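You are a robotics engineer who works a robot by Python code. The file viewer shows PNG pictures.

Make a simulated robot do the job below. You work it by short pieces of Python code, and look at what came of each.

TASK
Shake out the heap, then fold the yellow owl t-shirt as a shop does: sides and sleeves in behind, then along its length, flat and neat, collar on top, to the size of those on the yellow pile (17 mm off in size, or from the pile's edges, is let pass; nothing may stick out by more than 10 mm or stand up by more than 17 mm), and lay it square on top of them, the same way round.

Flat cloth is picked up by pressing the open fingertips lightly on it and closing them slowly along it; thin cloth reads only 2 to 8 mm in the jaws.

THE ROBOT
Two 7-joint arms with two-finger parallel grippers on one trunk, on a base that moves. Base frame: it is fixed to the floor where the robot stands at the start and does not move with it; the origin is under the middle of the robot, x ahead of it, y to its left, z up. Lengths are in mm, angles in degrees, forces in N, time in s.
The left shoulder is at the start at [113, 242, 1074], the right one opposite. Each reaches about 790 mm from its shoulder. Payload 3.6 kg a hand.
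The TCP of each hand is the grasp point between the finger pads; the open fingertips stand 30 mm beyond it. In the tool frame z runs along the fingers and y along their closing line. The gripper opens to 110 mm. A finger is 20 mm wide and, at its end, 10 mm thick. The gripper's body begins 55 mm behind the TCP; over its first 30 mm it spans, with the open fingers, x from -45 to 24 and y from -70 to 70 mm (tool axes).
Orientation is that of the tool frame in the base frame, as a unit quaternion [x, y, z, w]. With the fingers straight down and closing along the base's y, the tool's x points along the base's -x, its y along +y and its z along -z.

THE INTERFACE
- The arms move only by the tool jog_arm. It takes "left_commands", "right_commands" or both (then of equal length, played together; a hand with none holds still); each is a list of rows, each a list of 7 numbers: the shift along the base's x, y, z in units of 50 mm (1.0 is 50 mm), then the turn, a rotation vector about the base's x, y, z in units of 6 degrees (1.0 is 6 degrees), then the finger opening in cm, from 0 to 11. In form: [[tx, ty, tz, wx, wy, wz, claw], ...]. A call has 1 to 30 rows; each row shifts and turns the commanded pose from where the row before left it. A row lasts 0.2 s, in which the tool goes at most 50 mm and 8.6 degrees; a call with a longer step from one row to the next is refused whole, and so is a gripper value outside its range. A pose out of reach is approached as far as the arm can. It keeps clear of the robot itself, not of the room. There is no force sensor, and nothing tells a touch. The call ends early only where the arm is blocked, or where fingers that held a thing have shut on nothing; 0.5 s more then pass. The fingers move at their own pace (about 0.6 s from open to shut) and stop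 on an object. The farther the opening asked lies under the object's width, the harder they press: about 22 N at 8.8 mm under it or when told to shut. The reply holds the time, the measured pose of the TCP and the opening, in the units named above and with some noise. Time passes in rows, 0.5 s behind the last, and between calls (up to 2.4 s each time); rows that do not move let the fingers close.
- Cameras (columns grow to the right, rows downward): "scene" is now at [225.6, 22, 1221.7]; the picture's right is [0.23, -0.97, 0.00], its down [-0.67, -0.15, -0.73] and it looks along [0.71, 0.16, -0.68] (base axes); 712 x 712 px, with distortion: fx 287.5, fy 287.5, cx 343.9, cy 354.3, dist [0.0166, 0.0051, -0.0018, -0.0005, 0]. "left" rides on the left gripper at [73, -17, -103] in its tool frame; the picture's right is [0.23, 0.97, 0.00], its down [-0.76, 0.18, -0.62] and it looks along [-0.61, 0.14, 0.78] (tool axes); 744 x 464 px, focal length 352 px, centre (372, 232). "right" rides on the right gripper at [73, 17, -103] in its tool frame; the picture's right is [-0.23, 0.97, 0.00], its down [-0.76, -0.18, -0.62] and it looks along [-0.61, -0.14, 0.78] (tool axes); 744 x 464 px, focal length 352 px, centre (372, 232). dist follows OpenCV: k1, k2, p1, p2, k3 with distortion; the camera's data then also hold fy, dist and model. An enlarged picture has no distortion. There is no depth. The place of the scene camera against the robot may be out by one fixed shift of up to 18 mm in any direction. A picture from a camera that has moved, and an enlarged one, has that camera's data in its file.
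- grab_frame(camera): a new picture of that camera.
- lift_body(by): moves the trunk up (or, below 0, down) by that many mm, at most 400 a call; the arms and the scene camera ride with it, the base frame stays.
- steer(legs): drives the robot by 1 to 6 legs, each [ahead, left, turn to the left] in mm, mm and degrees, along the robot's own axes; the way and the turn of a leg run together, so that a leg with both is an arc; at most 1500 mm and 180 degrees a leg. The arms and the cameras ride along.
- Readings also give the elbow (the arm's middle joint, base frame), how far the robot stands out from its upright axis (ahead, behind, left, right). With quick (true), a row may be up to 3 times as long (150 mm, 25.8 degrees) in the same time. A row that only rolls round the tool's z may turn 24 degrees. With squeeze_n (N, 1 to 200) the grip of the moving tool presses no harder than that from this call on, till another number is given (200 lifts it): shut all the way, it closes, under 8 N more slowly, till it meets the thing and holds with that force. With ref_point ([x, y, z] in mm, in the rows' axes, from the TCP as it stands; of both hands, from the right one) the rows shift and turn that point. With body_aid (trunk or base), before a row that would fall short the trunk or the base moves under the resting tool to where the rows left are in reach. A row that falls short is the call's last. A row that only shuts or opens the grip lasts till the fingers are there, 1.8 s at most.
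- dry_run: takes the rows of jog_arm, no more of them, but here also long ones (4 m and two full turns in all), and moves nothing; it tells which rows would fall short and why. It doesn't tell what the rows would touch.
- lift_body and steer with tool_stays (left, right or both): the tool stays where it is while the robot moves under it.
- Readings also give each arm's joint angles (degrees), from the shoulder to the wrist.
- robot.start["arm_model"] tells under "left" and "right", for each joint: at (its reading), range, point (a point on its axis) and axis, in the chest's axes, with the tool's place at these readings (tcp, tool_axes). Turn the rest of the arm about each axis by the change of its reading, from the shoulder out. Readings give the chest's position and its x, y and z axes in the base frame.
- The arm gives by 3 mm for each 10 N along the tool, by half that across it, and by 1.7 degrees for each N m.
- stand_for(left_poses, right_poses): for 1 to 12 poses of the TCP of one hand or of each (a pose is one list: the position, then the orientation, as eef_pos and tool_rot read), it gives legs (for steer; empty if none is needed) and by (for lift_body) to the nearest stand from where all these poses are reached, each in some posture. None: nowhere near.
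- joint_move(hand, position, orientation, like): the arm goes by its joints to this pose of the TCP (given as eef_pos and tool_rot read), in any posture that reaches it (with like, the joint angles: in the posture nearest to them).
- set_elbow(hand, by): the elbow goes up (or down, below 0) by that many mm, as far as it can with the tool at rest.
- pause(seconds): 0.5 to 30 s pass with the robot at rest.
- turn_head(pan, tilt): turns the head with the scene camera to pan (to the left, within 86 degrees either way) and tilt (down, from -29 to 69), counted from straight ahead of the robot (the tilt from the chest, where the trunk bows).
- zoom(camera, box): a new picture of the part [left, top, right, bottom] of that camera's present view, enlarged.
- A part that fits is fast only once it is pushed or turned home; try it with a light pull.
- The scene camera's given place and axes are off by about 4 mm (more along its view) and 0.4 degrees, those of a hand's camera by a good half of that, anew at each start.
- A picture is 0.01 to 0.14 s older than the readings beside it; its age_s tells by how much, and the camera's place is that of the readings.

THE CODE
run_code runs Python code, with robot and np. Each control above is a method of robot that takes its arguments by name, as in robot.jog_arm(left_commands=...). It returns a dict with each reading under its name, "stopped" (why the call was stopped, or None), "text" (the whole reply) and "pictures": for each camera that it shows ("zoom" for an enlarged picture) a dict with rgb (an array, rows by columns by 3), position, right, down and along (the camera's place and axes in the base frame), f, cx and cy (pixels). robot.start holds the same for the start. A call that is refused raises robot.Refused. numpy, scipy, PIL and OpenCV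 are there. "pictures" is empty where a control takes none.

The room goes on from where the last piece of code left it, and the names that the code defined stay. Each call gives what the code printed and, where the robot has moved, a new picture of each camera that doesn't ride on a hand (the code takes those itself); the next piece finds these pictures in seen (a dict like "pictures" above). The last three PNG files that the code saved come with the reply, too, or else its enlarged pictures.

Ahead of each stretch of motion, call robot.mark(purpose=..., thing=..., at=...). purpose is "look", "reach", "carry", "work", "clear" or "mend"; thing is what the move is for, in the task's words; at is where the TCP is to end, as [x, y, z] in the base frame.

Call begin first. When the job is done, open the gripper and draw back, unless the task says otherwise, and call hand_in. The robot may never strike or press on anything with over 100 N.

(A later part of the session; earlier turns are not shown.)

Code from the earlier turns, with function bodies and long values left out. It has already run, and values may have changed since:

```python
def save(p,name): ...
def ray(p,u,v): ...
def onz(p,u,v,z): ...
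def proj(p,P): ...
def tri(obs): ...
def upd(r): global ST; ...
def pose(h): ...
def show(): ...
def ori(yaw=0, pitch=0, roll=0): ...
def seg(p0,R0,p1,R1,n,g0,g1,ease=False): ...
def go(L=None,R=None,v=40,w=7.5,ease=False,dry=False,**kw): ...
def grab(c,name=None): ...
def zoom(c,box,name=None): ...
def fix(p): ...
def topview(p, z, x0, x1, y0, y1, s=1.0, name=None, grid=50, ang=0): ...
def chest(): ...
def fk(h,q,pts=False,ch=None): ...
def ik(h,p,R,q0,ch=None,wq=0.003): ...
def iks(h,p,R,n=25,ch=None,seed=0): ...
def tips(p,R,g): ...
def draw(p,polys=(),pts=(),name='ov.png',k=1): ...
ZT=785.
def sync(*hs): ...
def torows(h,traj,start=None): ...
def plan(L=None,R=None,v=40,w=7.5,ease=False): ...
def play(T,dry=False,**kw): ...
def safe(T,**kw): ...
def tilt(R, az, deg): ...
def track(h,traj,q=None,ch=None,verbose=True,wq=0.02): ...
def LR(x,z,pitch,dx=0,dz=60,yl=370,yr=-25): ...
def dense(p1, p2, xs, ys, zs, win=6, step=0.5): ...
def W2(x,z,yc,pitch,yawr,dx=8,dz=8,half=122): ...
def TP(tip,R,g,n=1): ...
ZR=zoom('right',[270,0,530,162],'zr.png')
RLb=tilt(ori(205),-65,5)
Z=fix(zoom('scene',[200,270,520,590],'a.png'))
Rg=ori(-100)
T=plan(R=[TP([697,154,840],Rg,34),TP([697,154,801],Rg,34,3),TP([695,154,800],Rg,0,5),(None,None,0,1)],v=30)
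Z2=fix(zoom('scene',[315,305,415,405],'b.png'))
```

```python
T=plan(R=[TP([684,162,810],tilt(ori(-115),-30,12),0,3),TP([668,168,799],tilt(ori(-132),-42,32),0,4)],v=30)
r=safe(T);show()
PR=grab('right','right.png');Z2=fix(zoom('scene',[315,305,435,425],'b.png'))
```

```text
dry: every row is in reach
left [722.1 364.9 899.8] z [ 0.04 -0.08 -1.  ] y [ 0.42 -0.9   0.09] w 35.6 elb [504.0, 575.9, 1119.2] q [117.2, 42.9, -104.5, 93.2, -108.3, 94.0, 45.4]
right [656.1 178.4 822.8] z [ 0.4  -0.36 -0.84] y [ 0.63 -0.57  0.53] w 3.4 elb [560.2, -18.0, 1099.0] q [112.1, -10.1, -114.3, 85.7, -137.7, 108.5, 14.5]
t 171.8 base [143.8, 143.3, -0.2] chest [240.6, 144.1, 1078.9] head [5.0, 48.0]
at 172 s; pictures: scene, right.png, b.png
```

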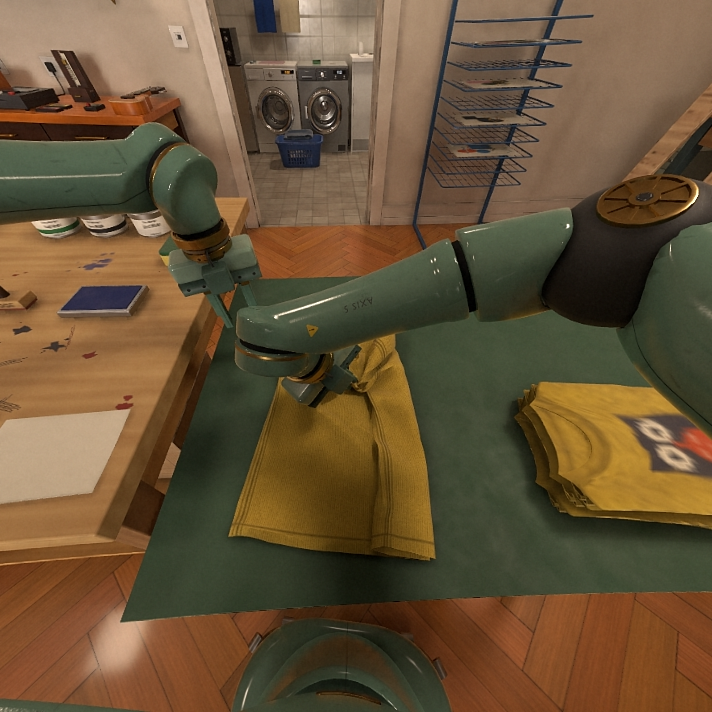

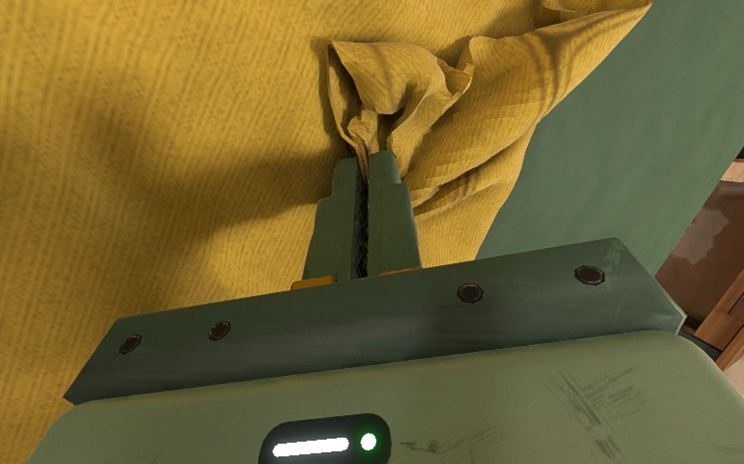

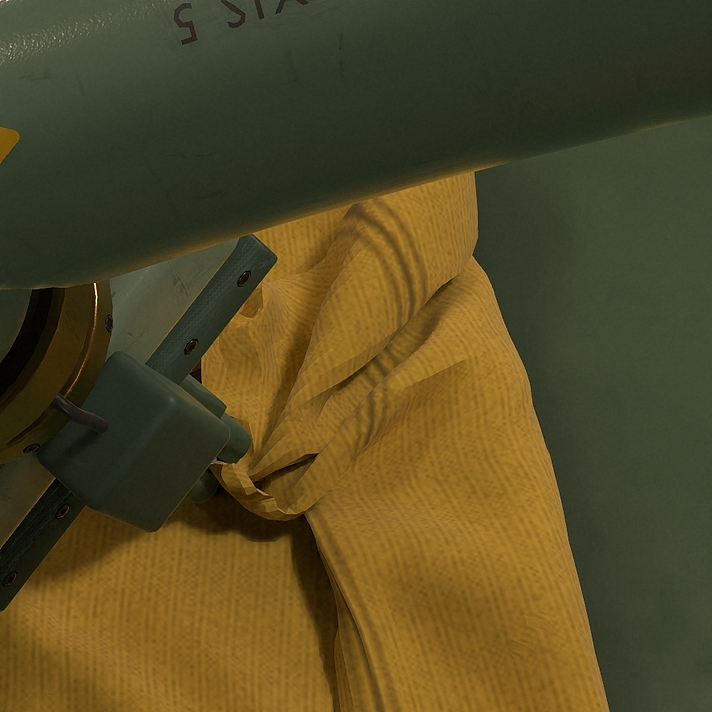

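```python
T=plan(R=[TP([690,135,835],tilt(ori(-145),-42,12),0,3),TP([700,65,868],ori(-165),0,4)],v=30)
r=safe(T);show()
PR=grab('right','right.png');Z2=fix(zoom('scene',[345,270,465,390],'b.png'));PL=grab('left','left.png')
```

```text
dry: every row is in reach
left [722.  364.9 899.9] z [ 0.04 -0.08 -1.  ] y [ 0.42 -0.9   0.09] w 35.6 elb [503.9, 577.1, 1118.9] q [117.1, 42.9, -104.5, 93.2, -108.3, 94.0, 45.4]
right [700.6  64.4 896.3] z [-0. -0. -1.] y [ 0.26 -0.97 -0.  ] w 3.4 elb [557.9, -187.2, 1096.0] q [109.6, 21.8, -94.0, 88.5, -119.5, 106.5, 17.7]
t 174.1 base [143.8, 143.3, -0.2] chest [240.5, 143.9, 1078.9] head [5.0, 48.0]
at 174 s; pictures: scene, right.png, b.png, left.png
```

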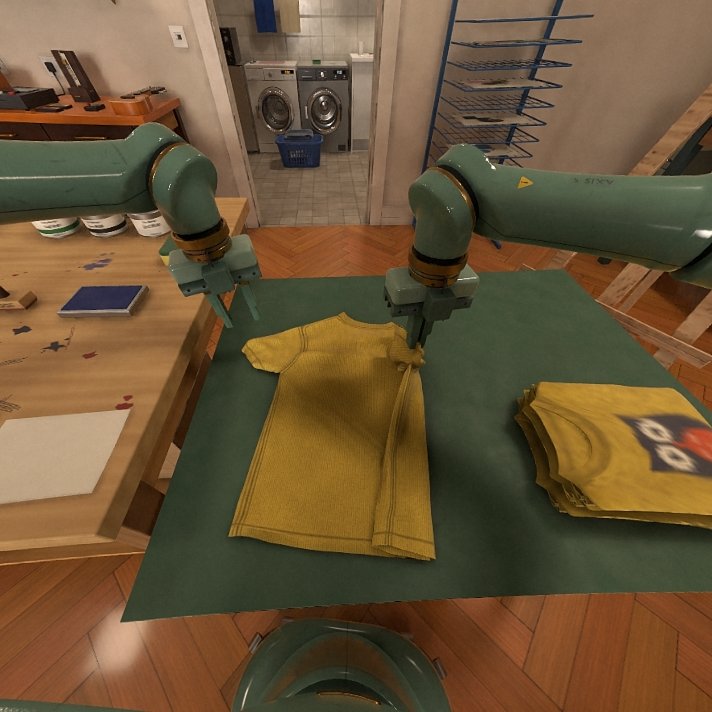

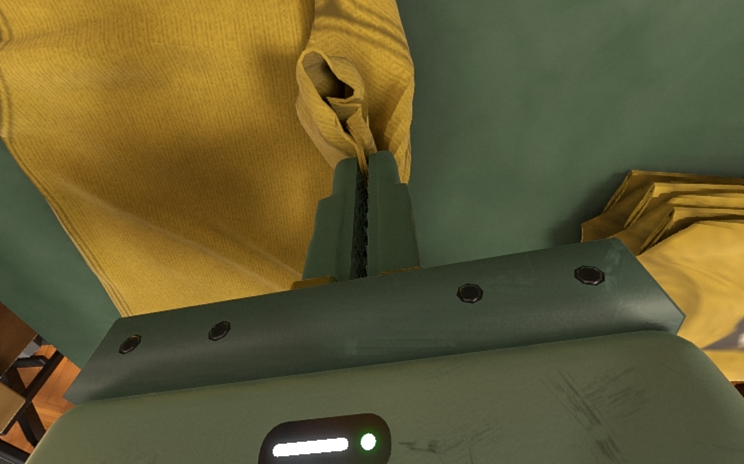

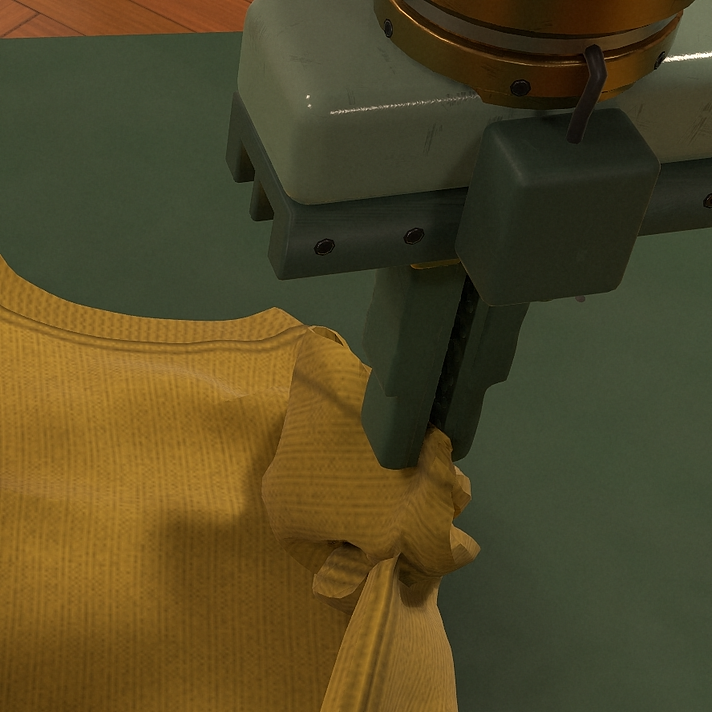

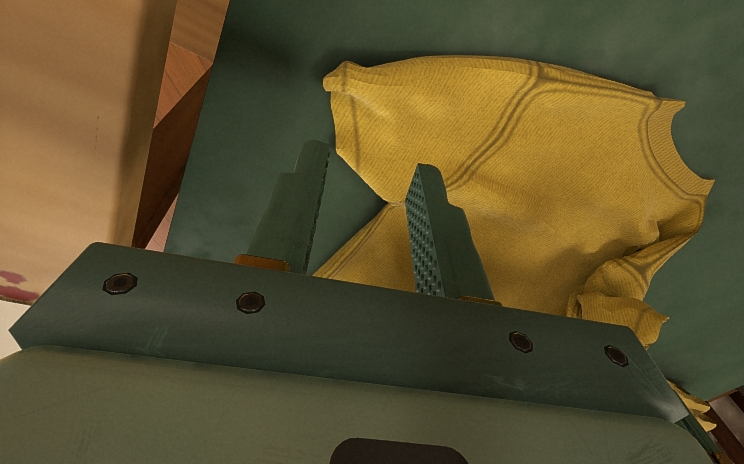

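```python
ZR=zoom('right',[230,0,510,175],'zr.png');ZL=zoom('left',[520,190,744,360],'zl.png');Z2=fix(zoom('scene',[375,315,440,380],'b.png'))
```

```text
at 174 s; pictures: zr.png, zl.png, b.png
```

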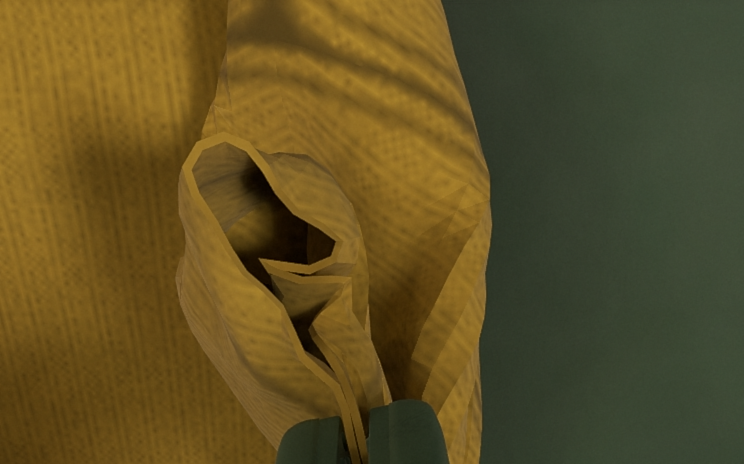

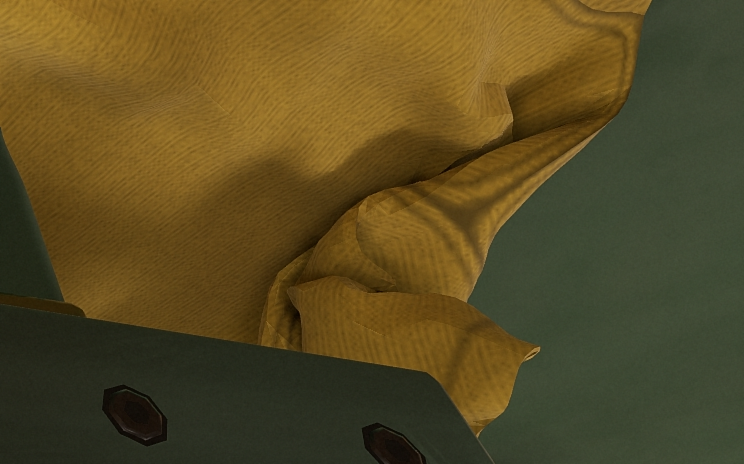

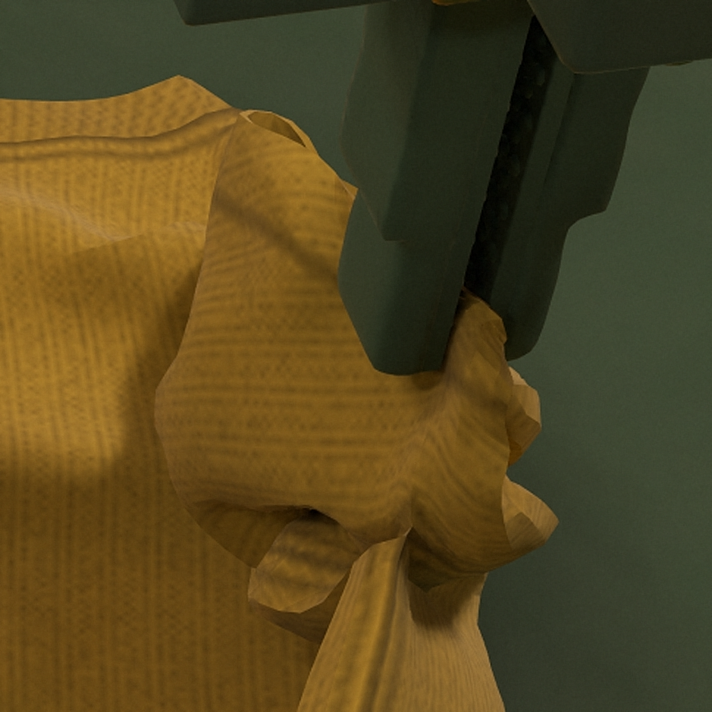

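```python
T=plan(R=[TP([692,40,885],tilt(ori(-180),0,38),0,6)],v=30)
r=safe(T);show()
ZR=zoom('right',[230,0,510,175],'zr.png');ZL=zoom('left',[500,170,744,360],'zl.png');Z2=fix(zoom('scene',[365,290,475,400],'b.png'))
```

```text
dry: every row is in reach
left [722.3 365.  899.5] z [ 0.04 -0.08 -1.  ] y [ 0.42 -0.9   0.09] w 35.6 elb [504.0, 576.9, 1118.0] q [117.4, 43.0, -104.5, 93.4, -108.3, 94.2, 45.4]
right [674.   40.1 906.6] z [ 0.61 -0.   -0.79] y [-0. -1.  0.] w 3.4 elb [534.1, -245.0, 1101.1] q [112.1, 33.1, -100.5, 125.3, -158.6, 101.2, 65.2]
t 176.0 base [143.8, 143.3, -0.2] chest [241.3, 144.2, 1077.7] head [5.0, 48.0]
at 176 s; pictures: scene, zr.png, zl.png, b.png
```

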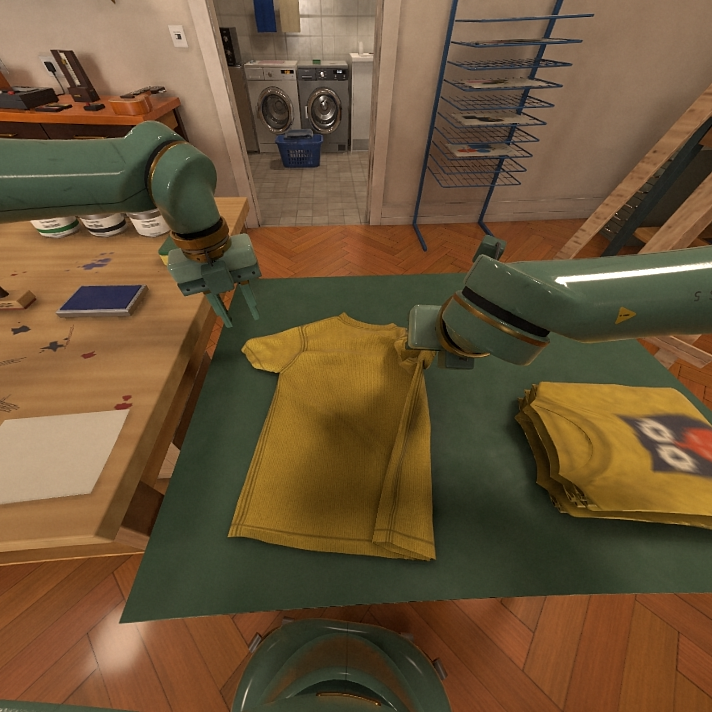

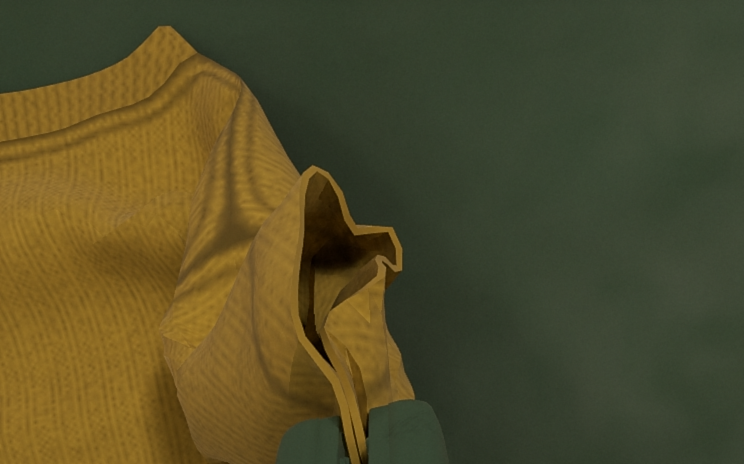

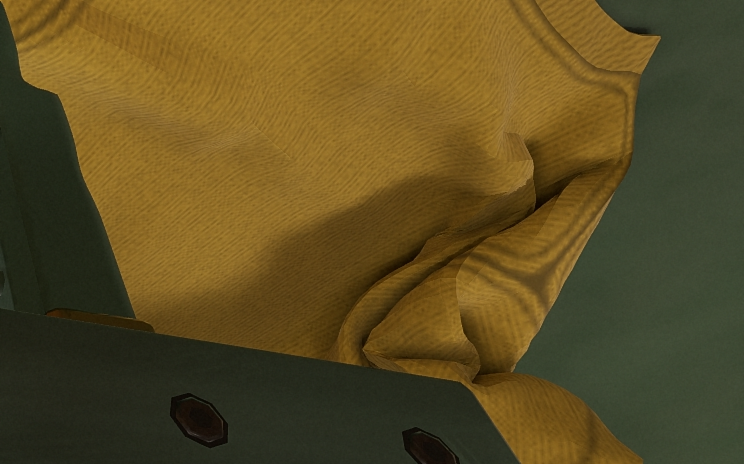

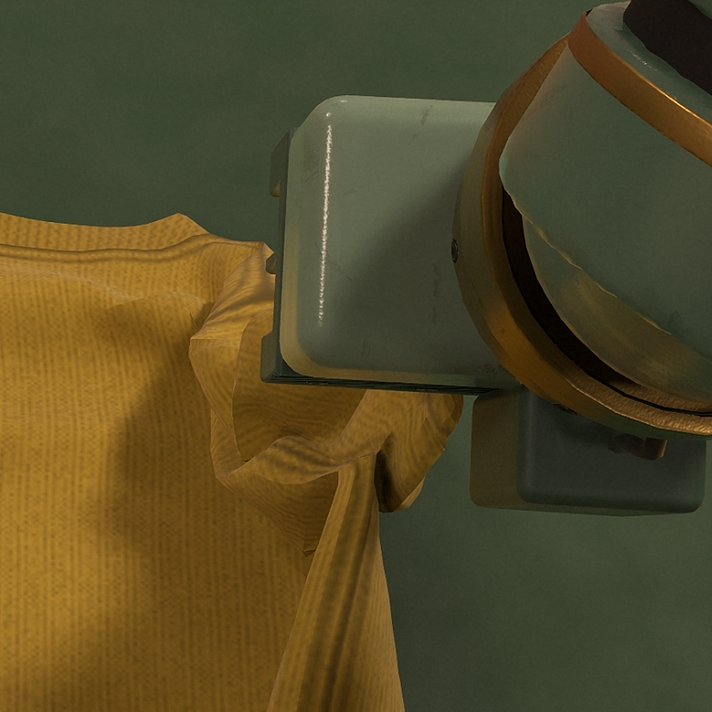

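```python
Re=tilt(ori(-150),-55,33)
T=plan(R=[TP([696,105,866],tilt(ori(-168),-20,32),0,3),TP([700,142,830],tilt(ori(-156),-45,32),0,3),TP([701,157,801],Re,0,3)],v=30)
r=safe(T);show()
ZR=zoom('right',[230,0,650,260],'zr.png');ZL=zoom('left',[440,150,744,340],'zl.png');Z2=fix(zoom('scene',[315,295,435,415],'b.png'))
```

```text
dry: every row is in reach
left [722.1 364.9 899.6] z [ 0.04 -0.08 -1.  ] y [ 0.42 -0.9   0.09] w 35.6 elb [504.2, 575.9, 1119.0] q [117.0, 42.9, -104.5, 93.1, -108.3, 93.9, 45.4]
right [692.2 170.5 824.2] z [ 0.31 -0.45 -0.84] y [ 0.41 -0.73  0.54] w 3.4 elb [555.9, -2.0, 1094.1] q [111.2, -13.3, -116.4, 71.3, -132.9, 110.1, 18.8]
t 178.4 base [143.8, 143.3, -0.2] chest [240.4, 144.1, 1079.6] head [5.0, 48.0]
at 179 s; pictures: scene, zr.png, zl.png, b.png
```

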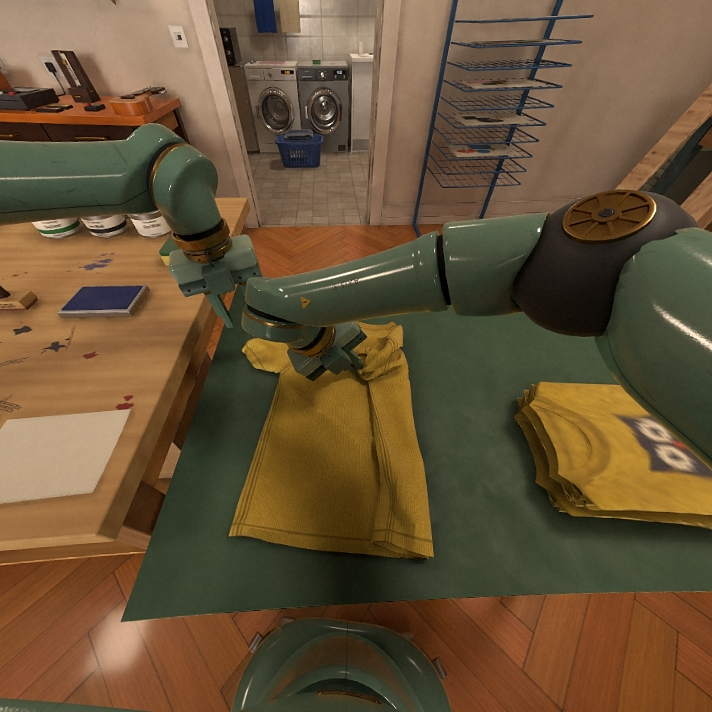

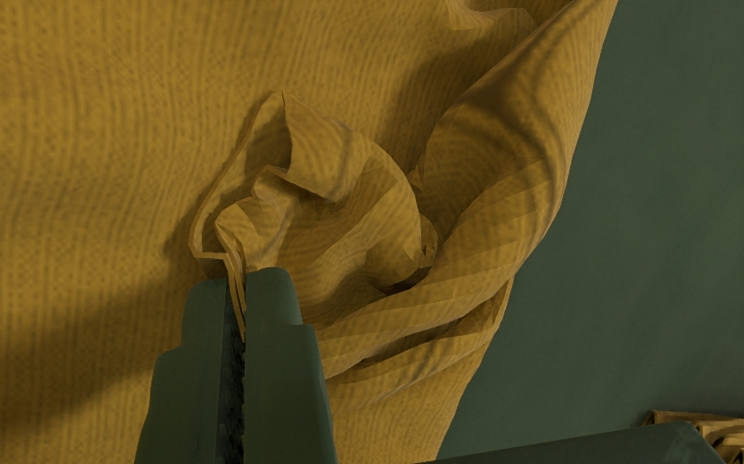

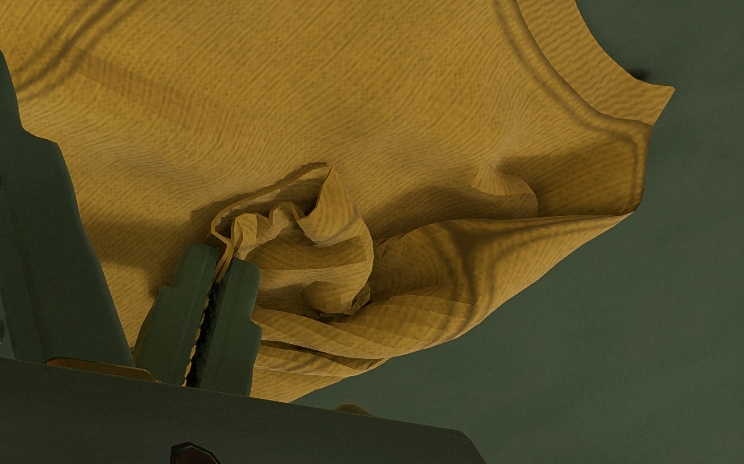

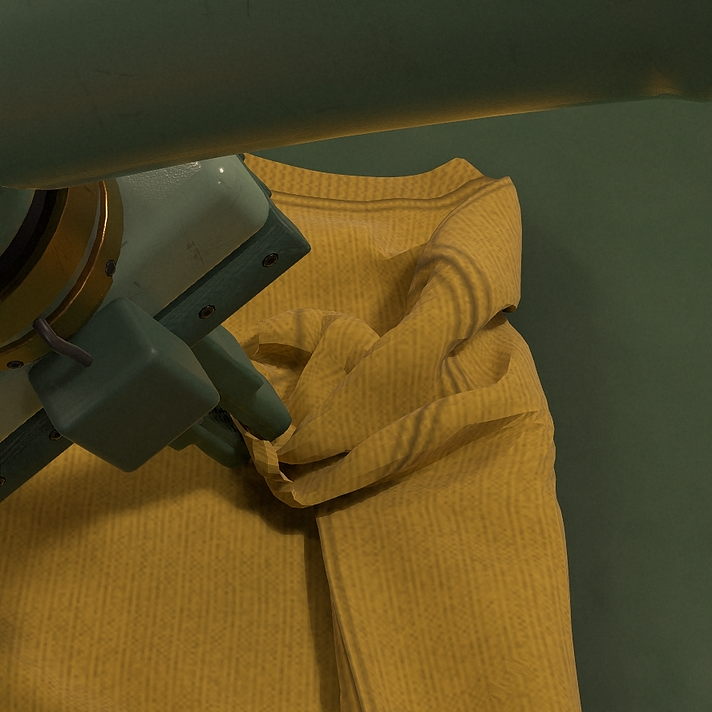

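```python
print(tri([(ZR,280,93),(ZL,328,165)]),tri([(ZR,410,230),(ZL,372,265)]),tri([(ZR,490,100),(ZL,470,238)]))
T=plan(R=[TP([701,158,802],Re,14,2),TP([694,172,822],Re,14,2),TP([720,90,890],ori(-165),20,4)],v=30)
r=safe(T);show()
ZR=zoom('right',[150,0,500,218],'zr.png');ZL=zoom('left',[440,150,744,340],'zl.png');Z2=fix(zoom('scene',[315,295,435,415],'b.png'))
```

```text
(array([753. , 142.7, 769.1]), [1.9, 1.9]) (array([729.4,  67.6, 758.6]), [2.4, 2.4]) (array([766.7,  80.9, 784.6]), [1.7, 1.7])
dry: every row is in reach
left [722.2 364.9 899.7] z [ 0.04 -0.08 -1.  ] y [ 0.42 -0.9   0.09] w 35.6 elb [504.2, 575.9, 1119.0] q [117.0, 42.9, -104.5, 93.1, -108.3, 93.9, 45.4]
right [720.8  89.9 918.4] z [-0. -0. -1.] y [ 0.26 -0.97 -0.  ] w 20.5 elb [564.1, -154.0, 1115.0] q [113.1, 15.4, -95.7, 79.1, -115.6, 106.8, 14.0]
t 181.7 base [143.8, 143.3, -0.2] chest [240.4, 144.1, 1079.6] head [5.0, 48.0]
at 182 s; pictures: scene, zr.png, zl.png, b.png
```

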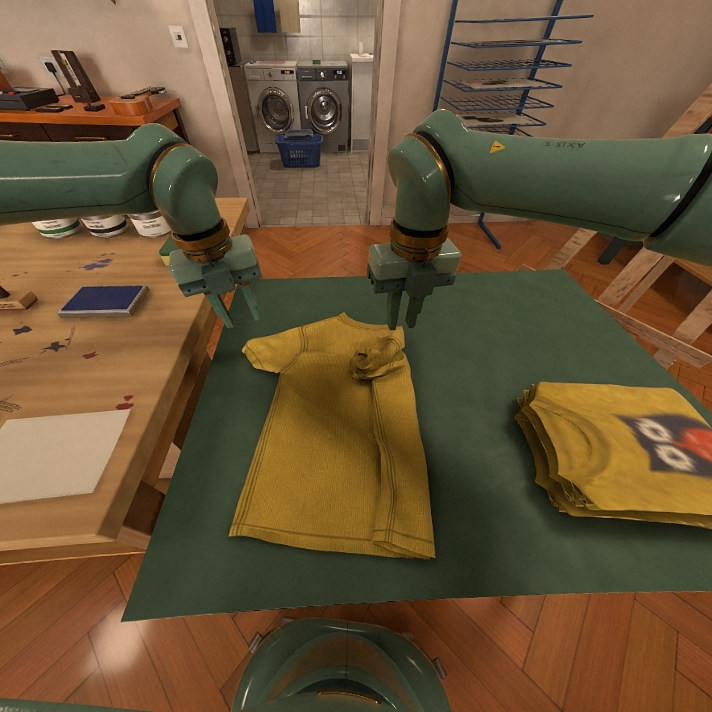

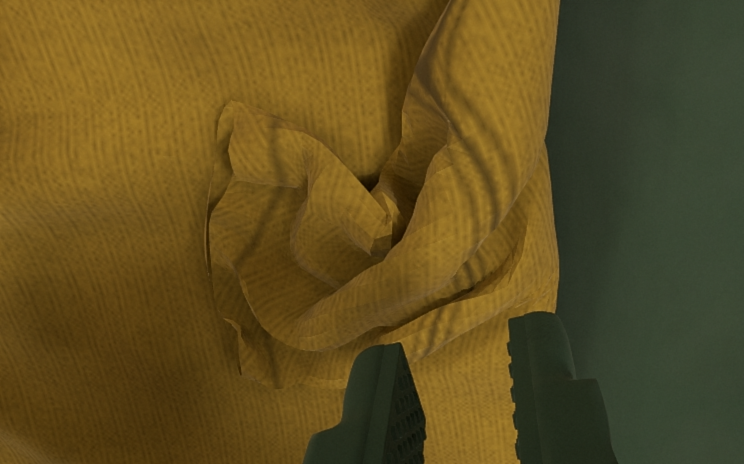

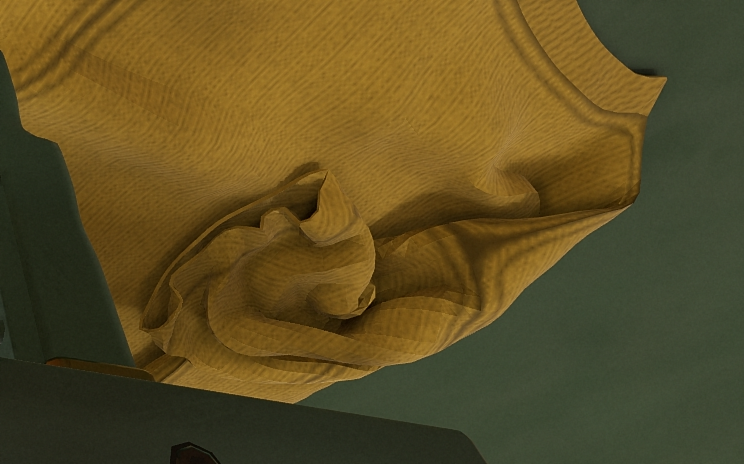

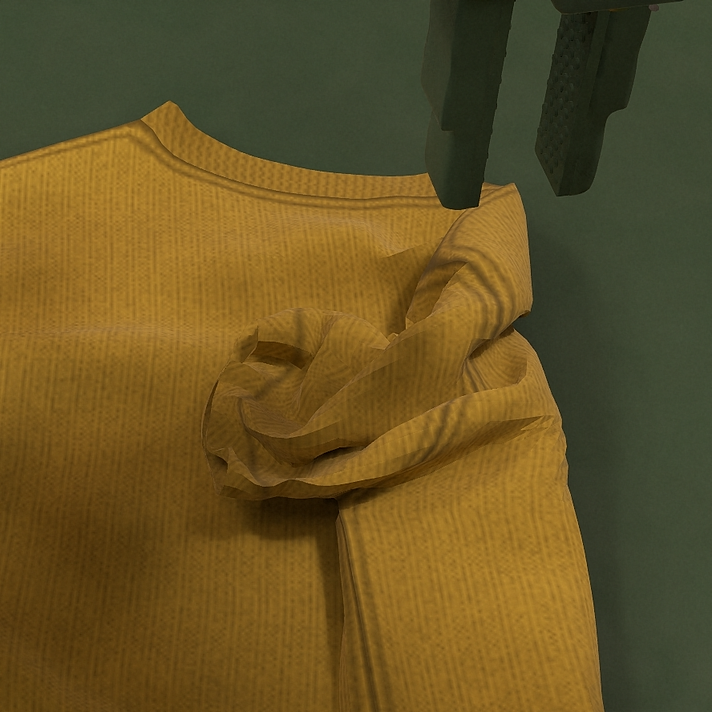

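```python
for n,a,b in[('cuff top',(231,101),(259,323)),('stitch top',(272,128),(297,310)),('cuff pleat',(232,180),(246,362)),('kink',(385,225),(385,345)),('under end',(241,372),(222,495)),('sh pt',(432,85),(440,262)),('ridge',(445,150),(467,263)),('ridge2',(300,345),(290,435))]:
    print(n,tri([(ZR,*a),(Z2,*b)]))
topview(ZR,800,660,800,40,220,5,'top.png',grid=20)
Z=fix(zoom('scene',[200,270,520,590]))
topview(Z,ZT+8,400,940,-100,440,1.6,'top2.png')
```

```text
cuff top (array([751. , 155.2, 794.3]), [0.9, 0.9])
stitch top (array([747.1, 142.7, 805.4]), [0.5, 0.5])
cuff pleat (array([730.9, 158.1, 796.8]), [0.5, 0.5])
kink (array([725.6, 114. , 814.4]), [0.7, 0.7])
under end (array([671.9, 162.8, 803.6]), [1.1, 1.1])
sh pt (array([760.7,  98.7, 817.7]), [1.4, 1.4])
ridge (array([748.8,  93.6, 829.9]), [3.0, 3.0])
ridge2 (array([687.7, 141.9, 813.4]), [0.9, 0.9])
at 182 s; pictures: top.png, top2.png
```

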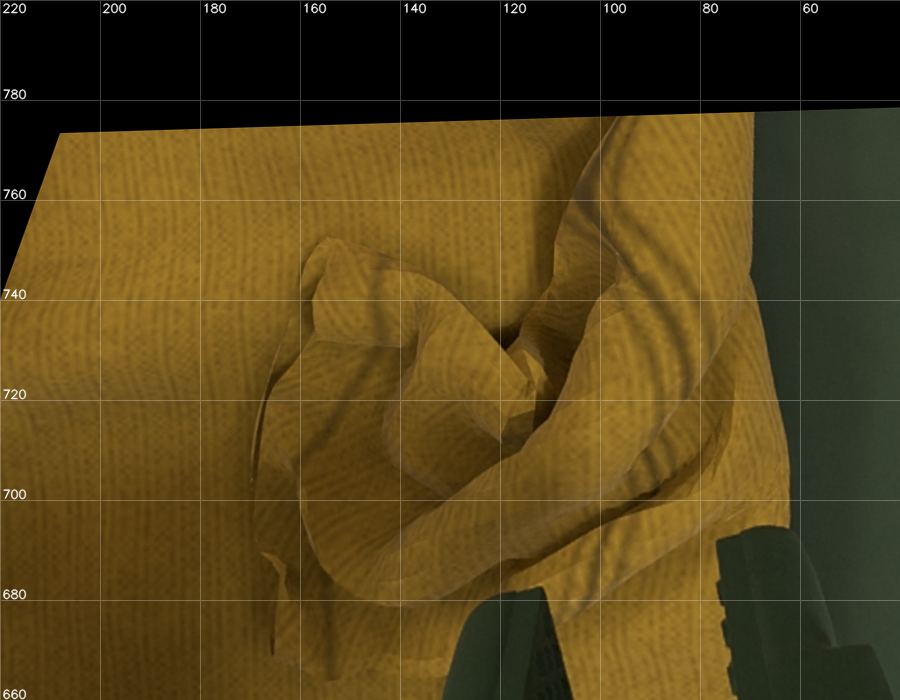

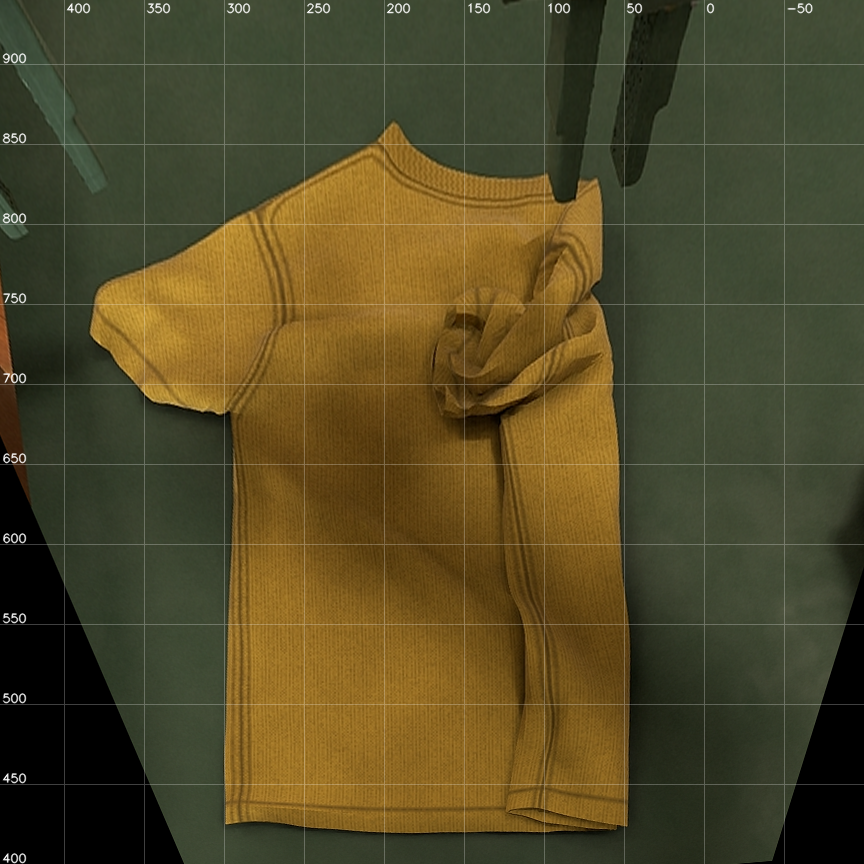

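```python
RRp=tilt(ori(-228),90,16);RLp=tilt(ori(238),-75,20)
T=plan(L=[TP([735,230,860],tilt(ori(225),-70,14),34),TP([739,156,835],RLp,34)],R=[TP([780,66,870],tilt(ori(-205),90,10),0),TP([806,68,835],RRp,0)],v=35)
robot.mark(purpose='mend',thing='right sleeve: draw its kink out',at=[742,152,822])
r=safe(T);show()
PL=grab('left');PR=grab('right')
Z2=fix(zoom('scene',[315,285,435,405]))
draw(Z2,list(tips(*pose('left'),34))+list(tips(*pose('right'),0)),[],'b.png')
tl=TP([742,144,793],RLp,34);tr=TP([806,73,790],RRp,0)
draw(PL,list(tips(tl[0],tl[1],34)),[[751,155,794],[747,143,805]],'left.png',1.3);draw(PR,list(tips(tr[0],tr[1],0)),[],'right.png',1.3)
```

```text
dry: every row is in reach
left [737.5 165.6 862.9] z [ 0.09 -0.33 -0.94] y [ 0.84 -0.49  0.25] w 35.6 elb [561.2, 468.7, 1056.9] q [101.9, 20.9, -91.3, 83.0, -111.1, 80.5, 96.4]
right [806.6  59.4 862.3] z [ 0.    0.27 -0.96] y [-0.74 -0.64 -0.18] w 0.0 elb [564.9, -154.1, 1046.1] q [99.1, 15.4, -83.5, 55.4, -114.4, 96.6, 57.2]
t 184.2 base [143.8, 143.4, -0.2] chest [240.3, 144.0, 1079.6] head [5.0, 48.0]
at 184 s; pictures: scene, b.png, left.png, right.png
```

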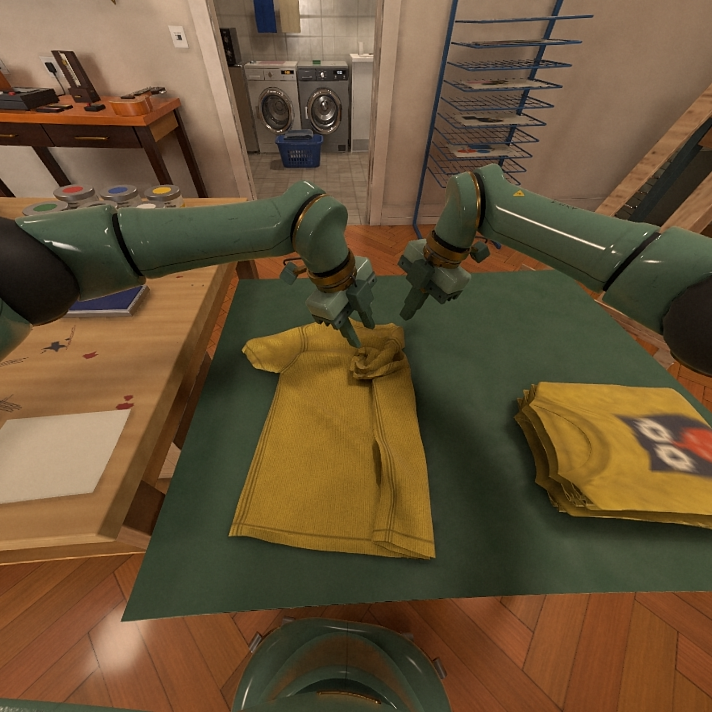

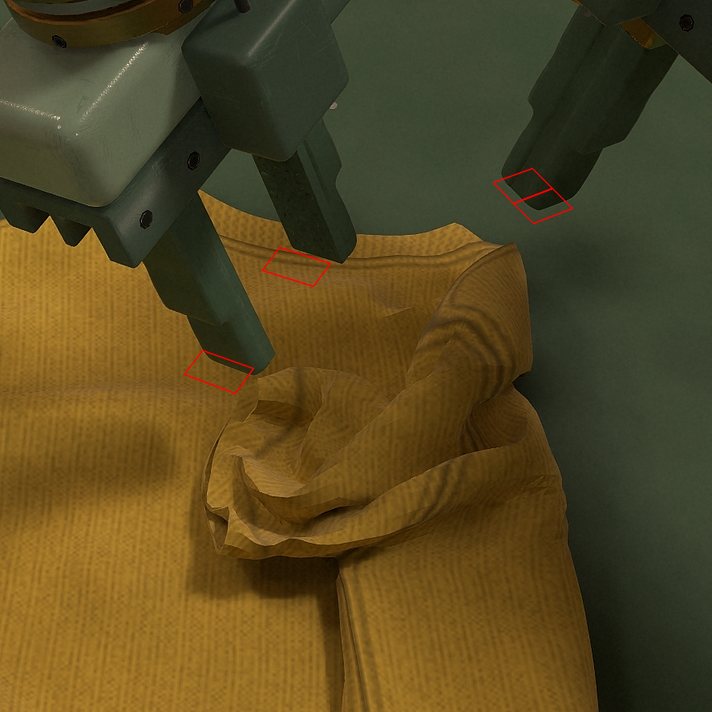

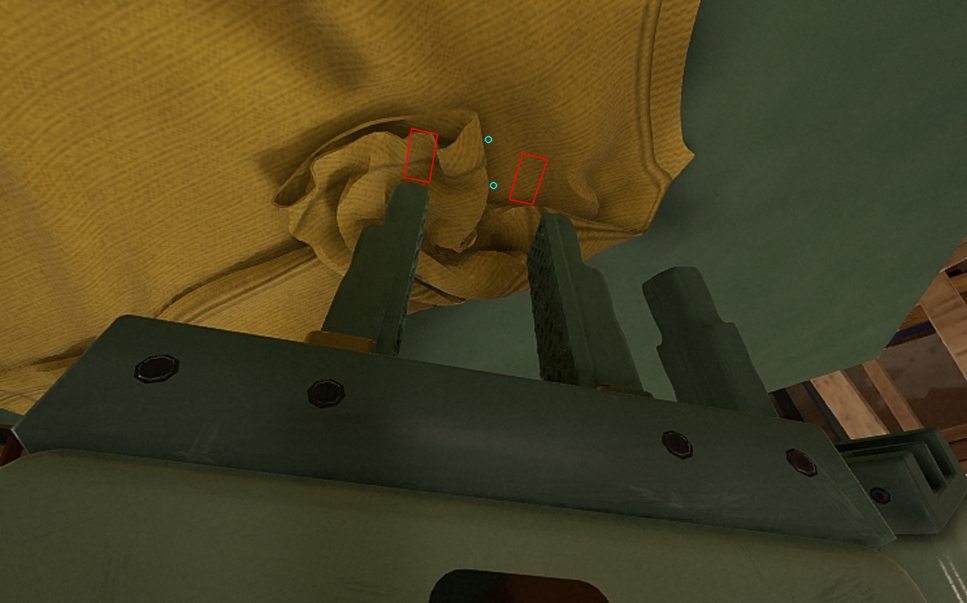

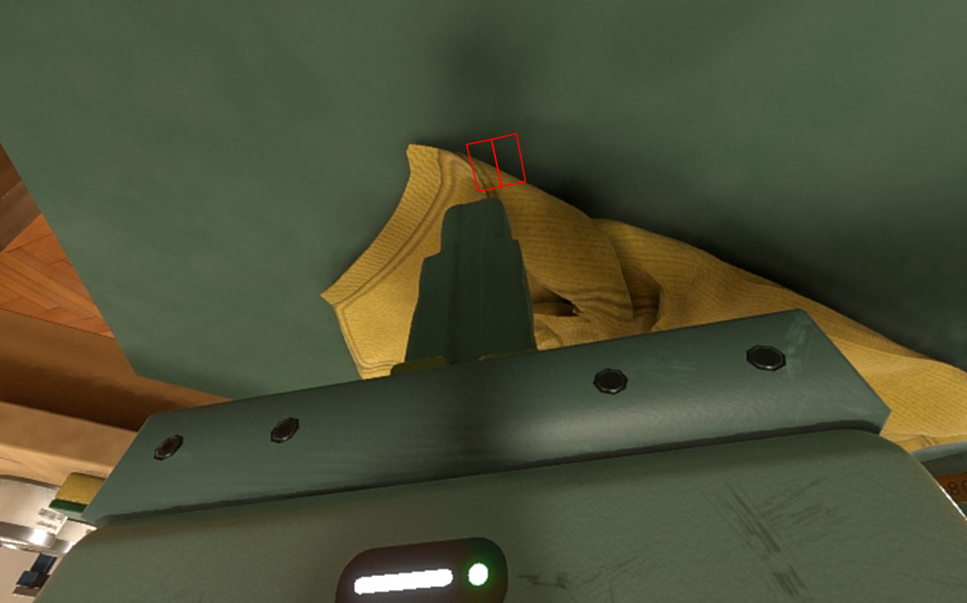

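```python
RLp=tilt(ori(240),-115,16)
T=plan(L=[TP([740,156,812],RLp,32,2),TP([739,152,788.5],RLp,32,3),TP([738,152,788.5],RLp,0,5),(None,None,0,1),TP([741,165,803],RLp,0,3)],v=30)
r=safe(T);show()
PL=grab('left','left.png')
Z2=fix(zoom('scene',[315,285,435,405],'b.png'))
```

```text
dry: every row is in reach
left [746.3 172.2 831.6] z [-0.12 -0.25 -0.96] y [ 0.87 -0.5   0.02] w 2.8 elb [568.9, 426.1, 1051.2] q [101.0, 12.9, -94.9, 64.4, -103.3, 91.2, 82.1]
right [806.5  59.  862.2] z [ 0.    0.27 -0.96] y [-0.74 -0.64 -0.18] w 0.0 elb [564.9, -154.1, 1046.1] q [99.1, 15.5, -83.5, 55.6, -114.5, 96.6, 57.2]
t 188.7 base [143.8, 143.3, -0.2] chest [240.4, 144.0, 1079.6] head [5.0, 48.0]
at 189 s; pictures: scene, left.png, b.png
```

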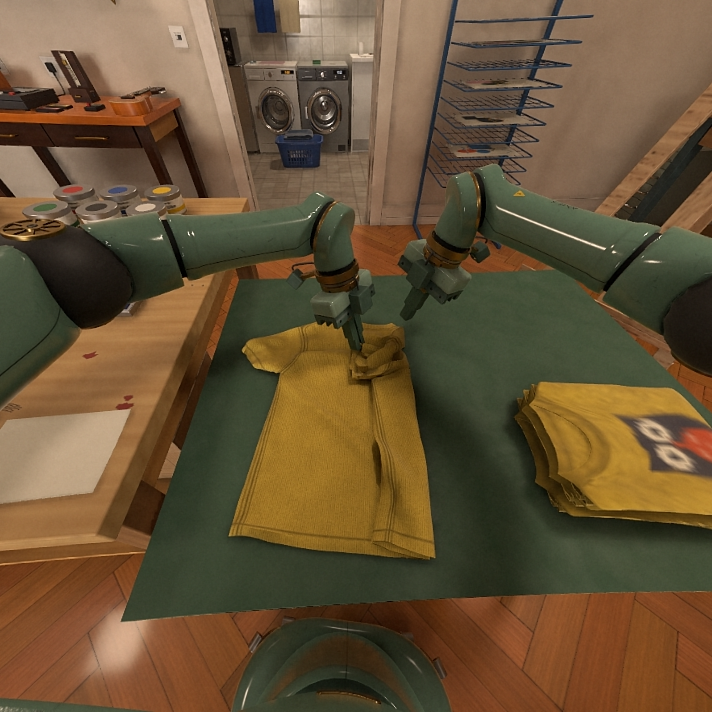

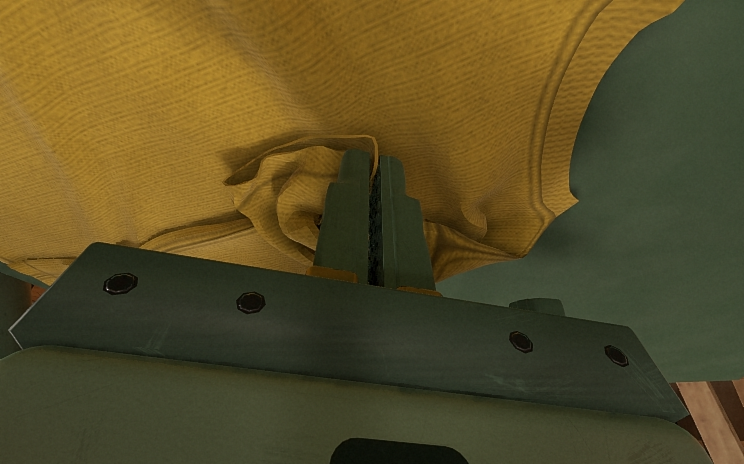

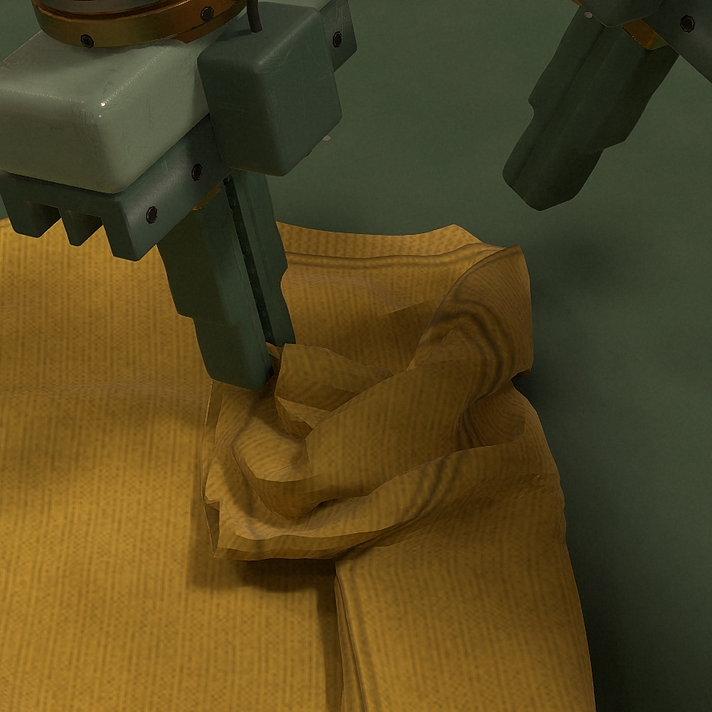

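```python
RRp=tilt(ori(-228),90,18)
T=plan(R=[TP([799,77,815],RRp,0,2),TP([798,79,788],RRp,0,4),None],L=[None,None,TP([745,204,803],tilt(ori(262),-90,22),0,7)],v=30)
r=safe(T);show()
PL=grab('left','left.png')
Z2=fix(zoom('scene',[305,285,435,415],'b.png'))
```

```text
dry: every row is in reach
left [746.  215.1 831.4] z [ 0.   -0.37 -0.93] y [ 0.99 -0.13  0.06] w 2.5 elb [549.0, 496.8, 1032.1] q [96.6, 26.4, -89.0, 78.8, -106.2, 81.3, 108.2]
right [798.6  69.3 818.9] z [-0.    0.31 -0.95] y [-0.74 -0.64 -0.21] w 0.0 elb [560.9, -154.0, 1017.0] q [93.6, 15.4, -82.3, 56.2, -114.3, 91.0, 59.1]
t 191.7 base [143.8, 143.3, -0.2] chest [239.7, 143.9, 1079.9] head [5.0, 48.0]
at 192 s; pictures: scene, left.png, b.png
```

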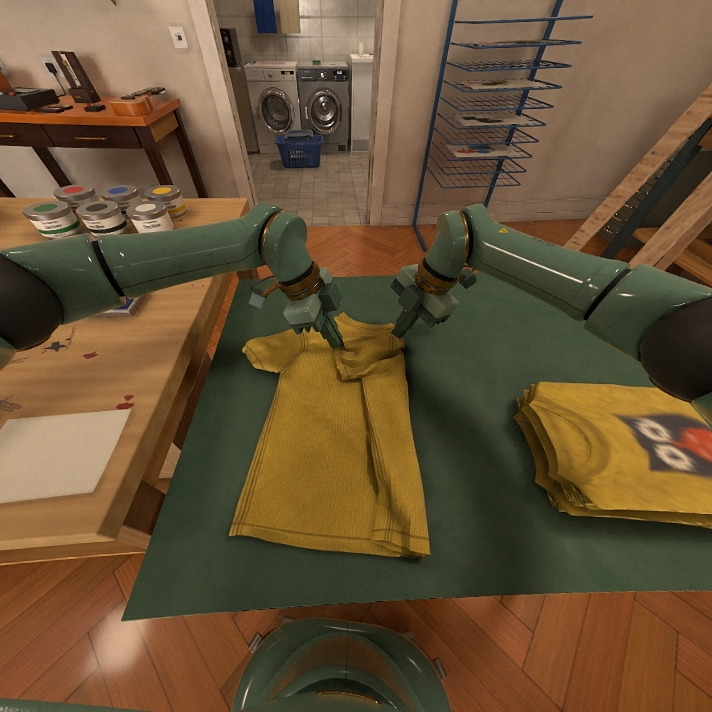

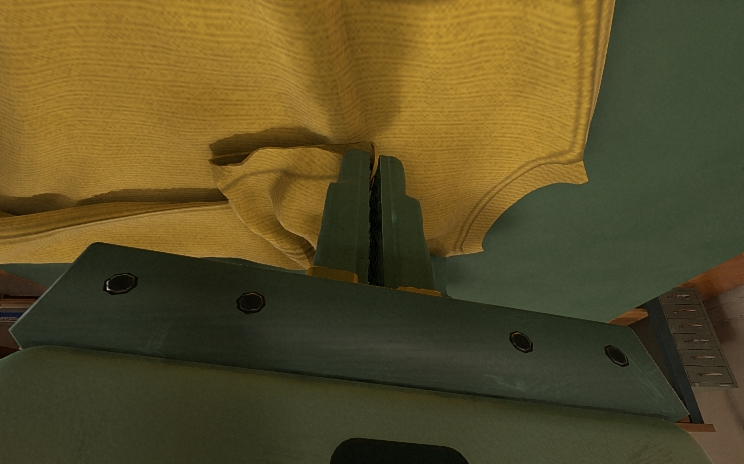

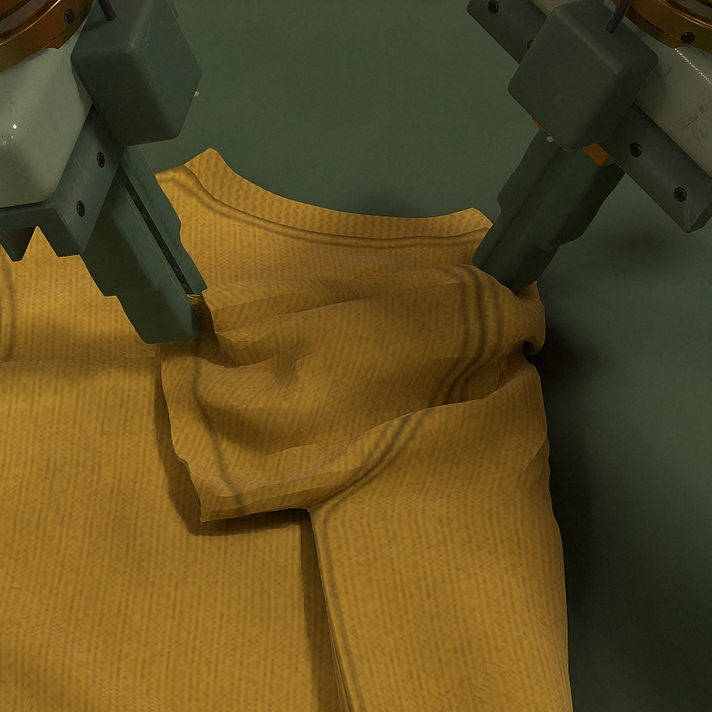

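```python
Z=fix(zoom('scene',[200,270,520,590]))
topview(Z,ZT+10,400,900,0,400,2,'top2.png',grid=25)
PR=grab('right','right.png')
```

```text
at 192 s; pictures: top2.png, right.png
```

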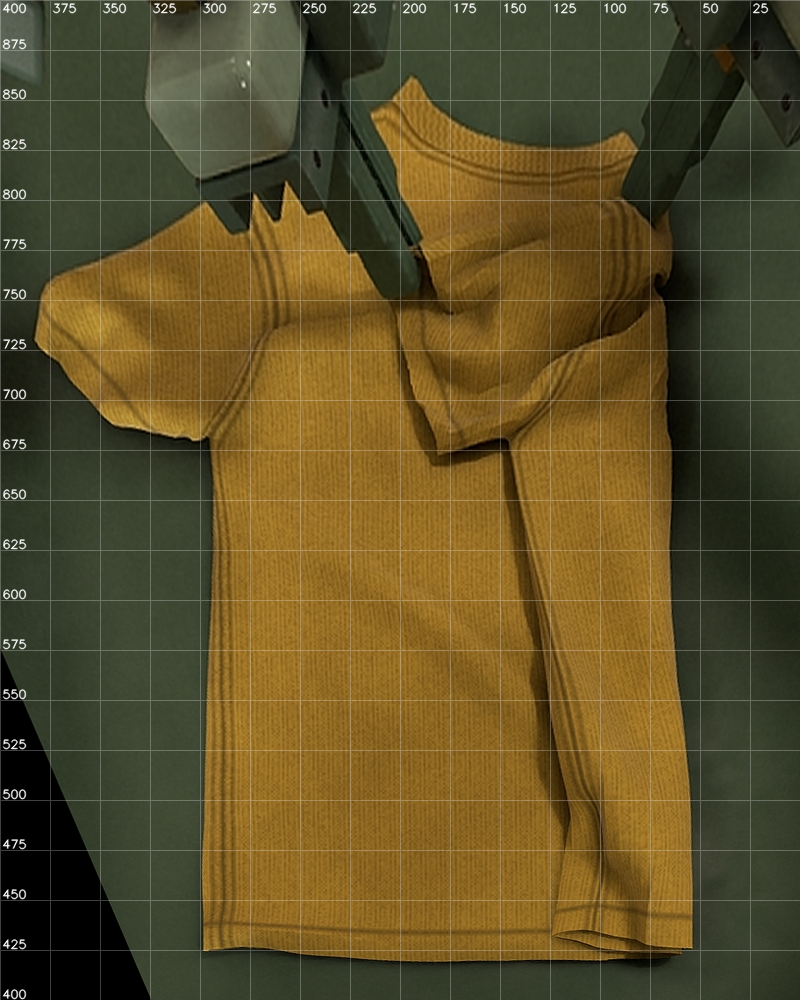

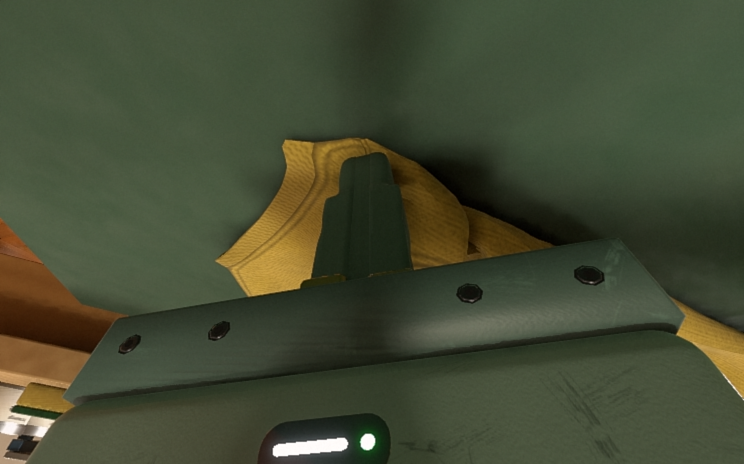

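```python
T=plan(R=[TP([796,70,830],RRp,0,2),TP([740,-40,900],tilt(ori(-200),90,10),20),None,None,None],
       L=[None,TP([745,180,835],tilt(ori(275),-90,22),0),TP([735,75,895],tilt(ori(275),-90,25),0),TP([730,150,860],tilt(ori(288),-75,22),0,3),TP([728,194,798],tilt(ori(295),-65,22),0,3)],v=30)
r=safe(T);show()
Z2=fix(zoom('scene',[305,285,435,415],'b.png'))
Z=fix(zoom('scene',[200,270,520,590]))
topview(Z,ZT+10,400,900,0,400,2,'top2.png',grid=25)
PR=grab('right','right.png')
```

```text
dry: every row is in reach
left [725.2 204.3 825.3] z [ 0.16 -0.34 -0.93] y [ 0.9   0.43 -0.  ] w 2.5 elb [541.9, 514.0, 1025.9] q [95.5, 29.6, -89.6, 93.0, -119.3, 75.6, 157.7]
right [740.6 -46.  927.7] z [ 0.    0.17 -0.99] y [-0.34 -0.93 -0.16] w 20.1 elb [522.0, -267.8, 1090.0] q [108.4, 37.9, -87.4, 84.7, -114.8, 106.0, 33.3]
t 195.8 base [143.8, 143.3, -0.2] chest [240.7, 143.9, 1078.4] head [5.0, 48.0]
at 196 s; pictures: scene, b.png, top2.png, right.png
```

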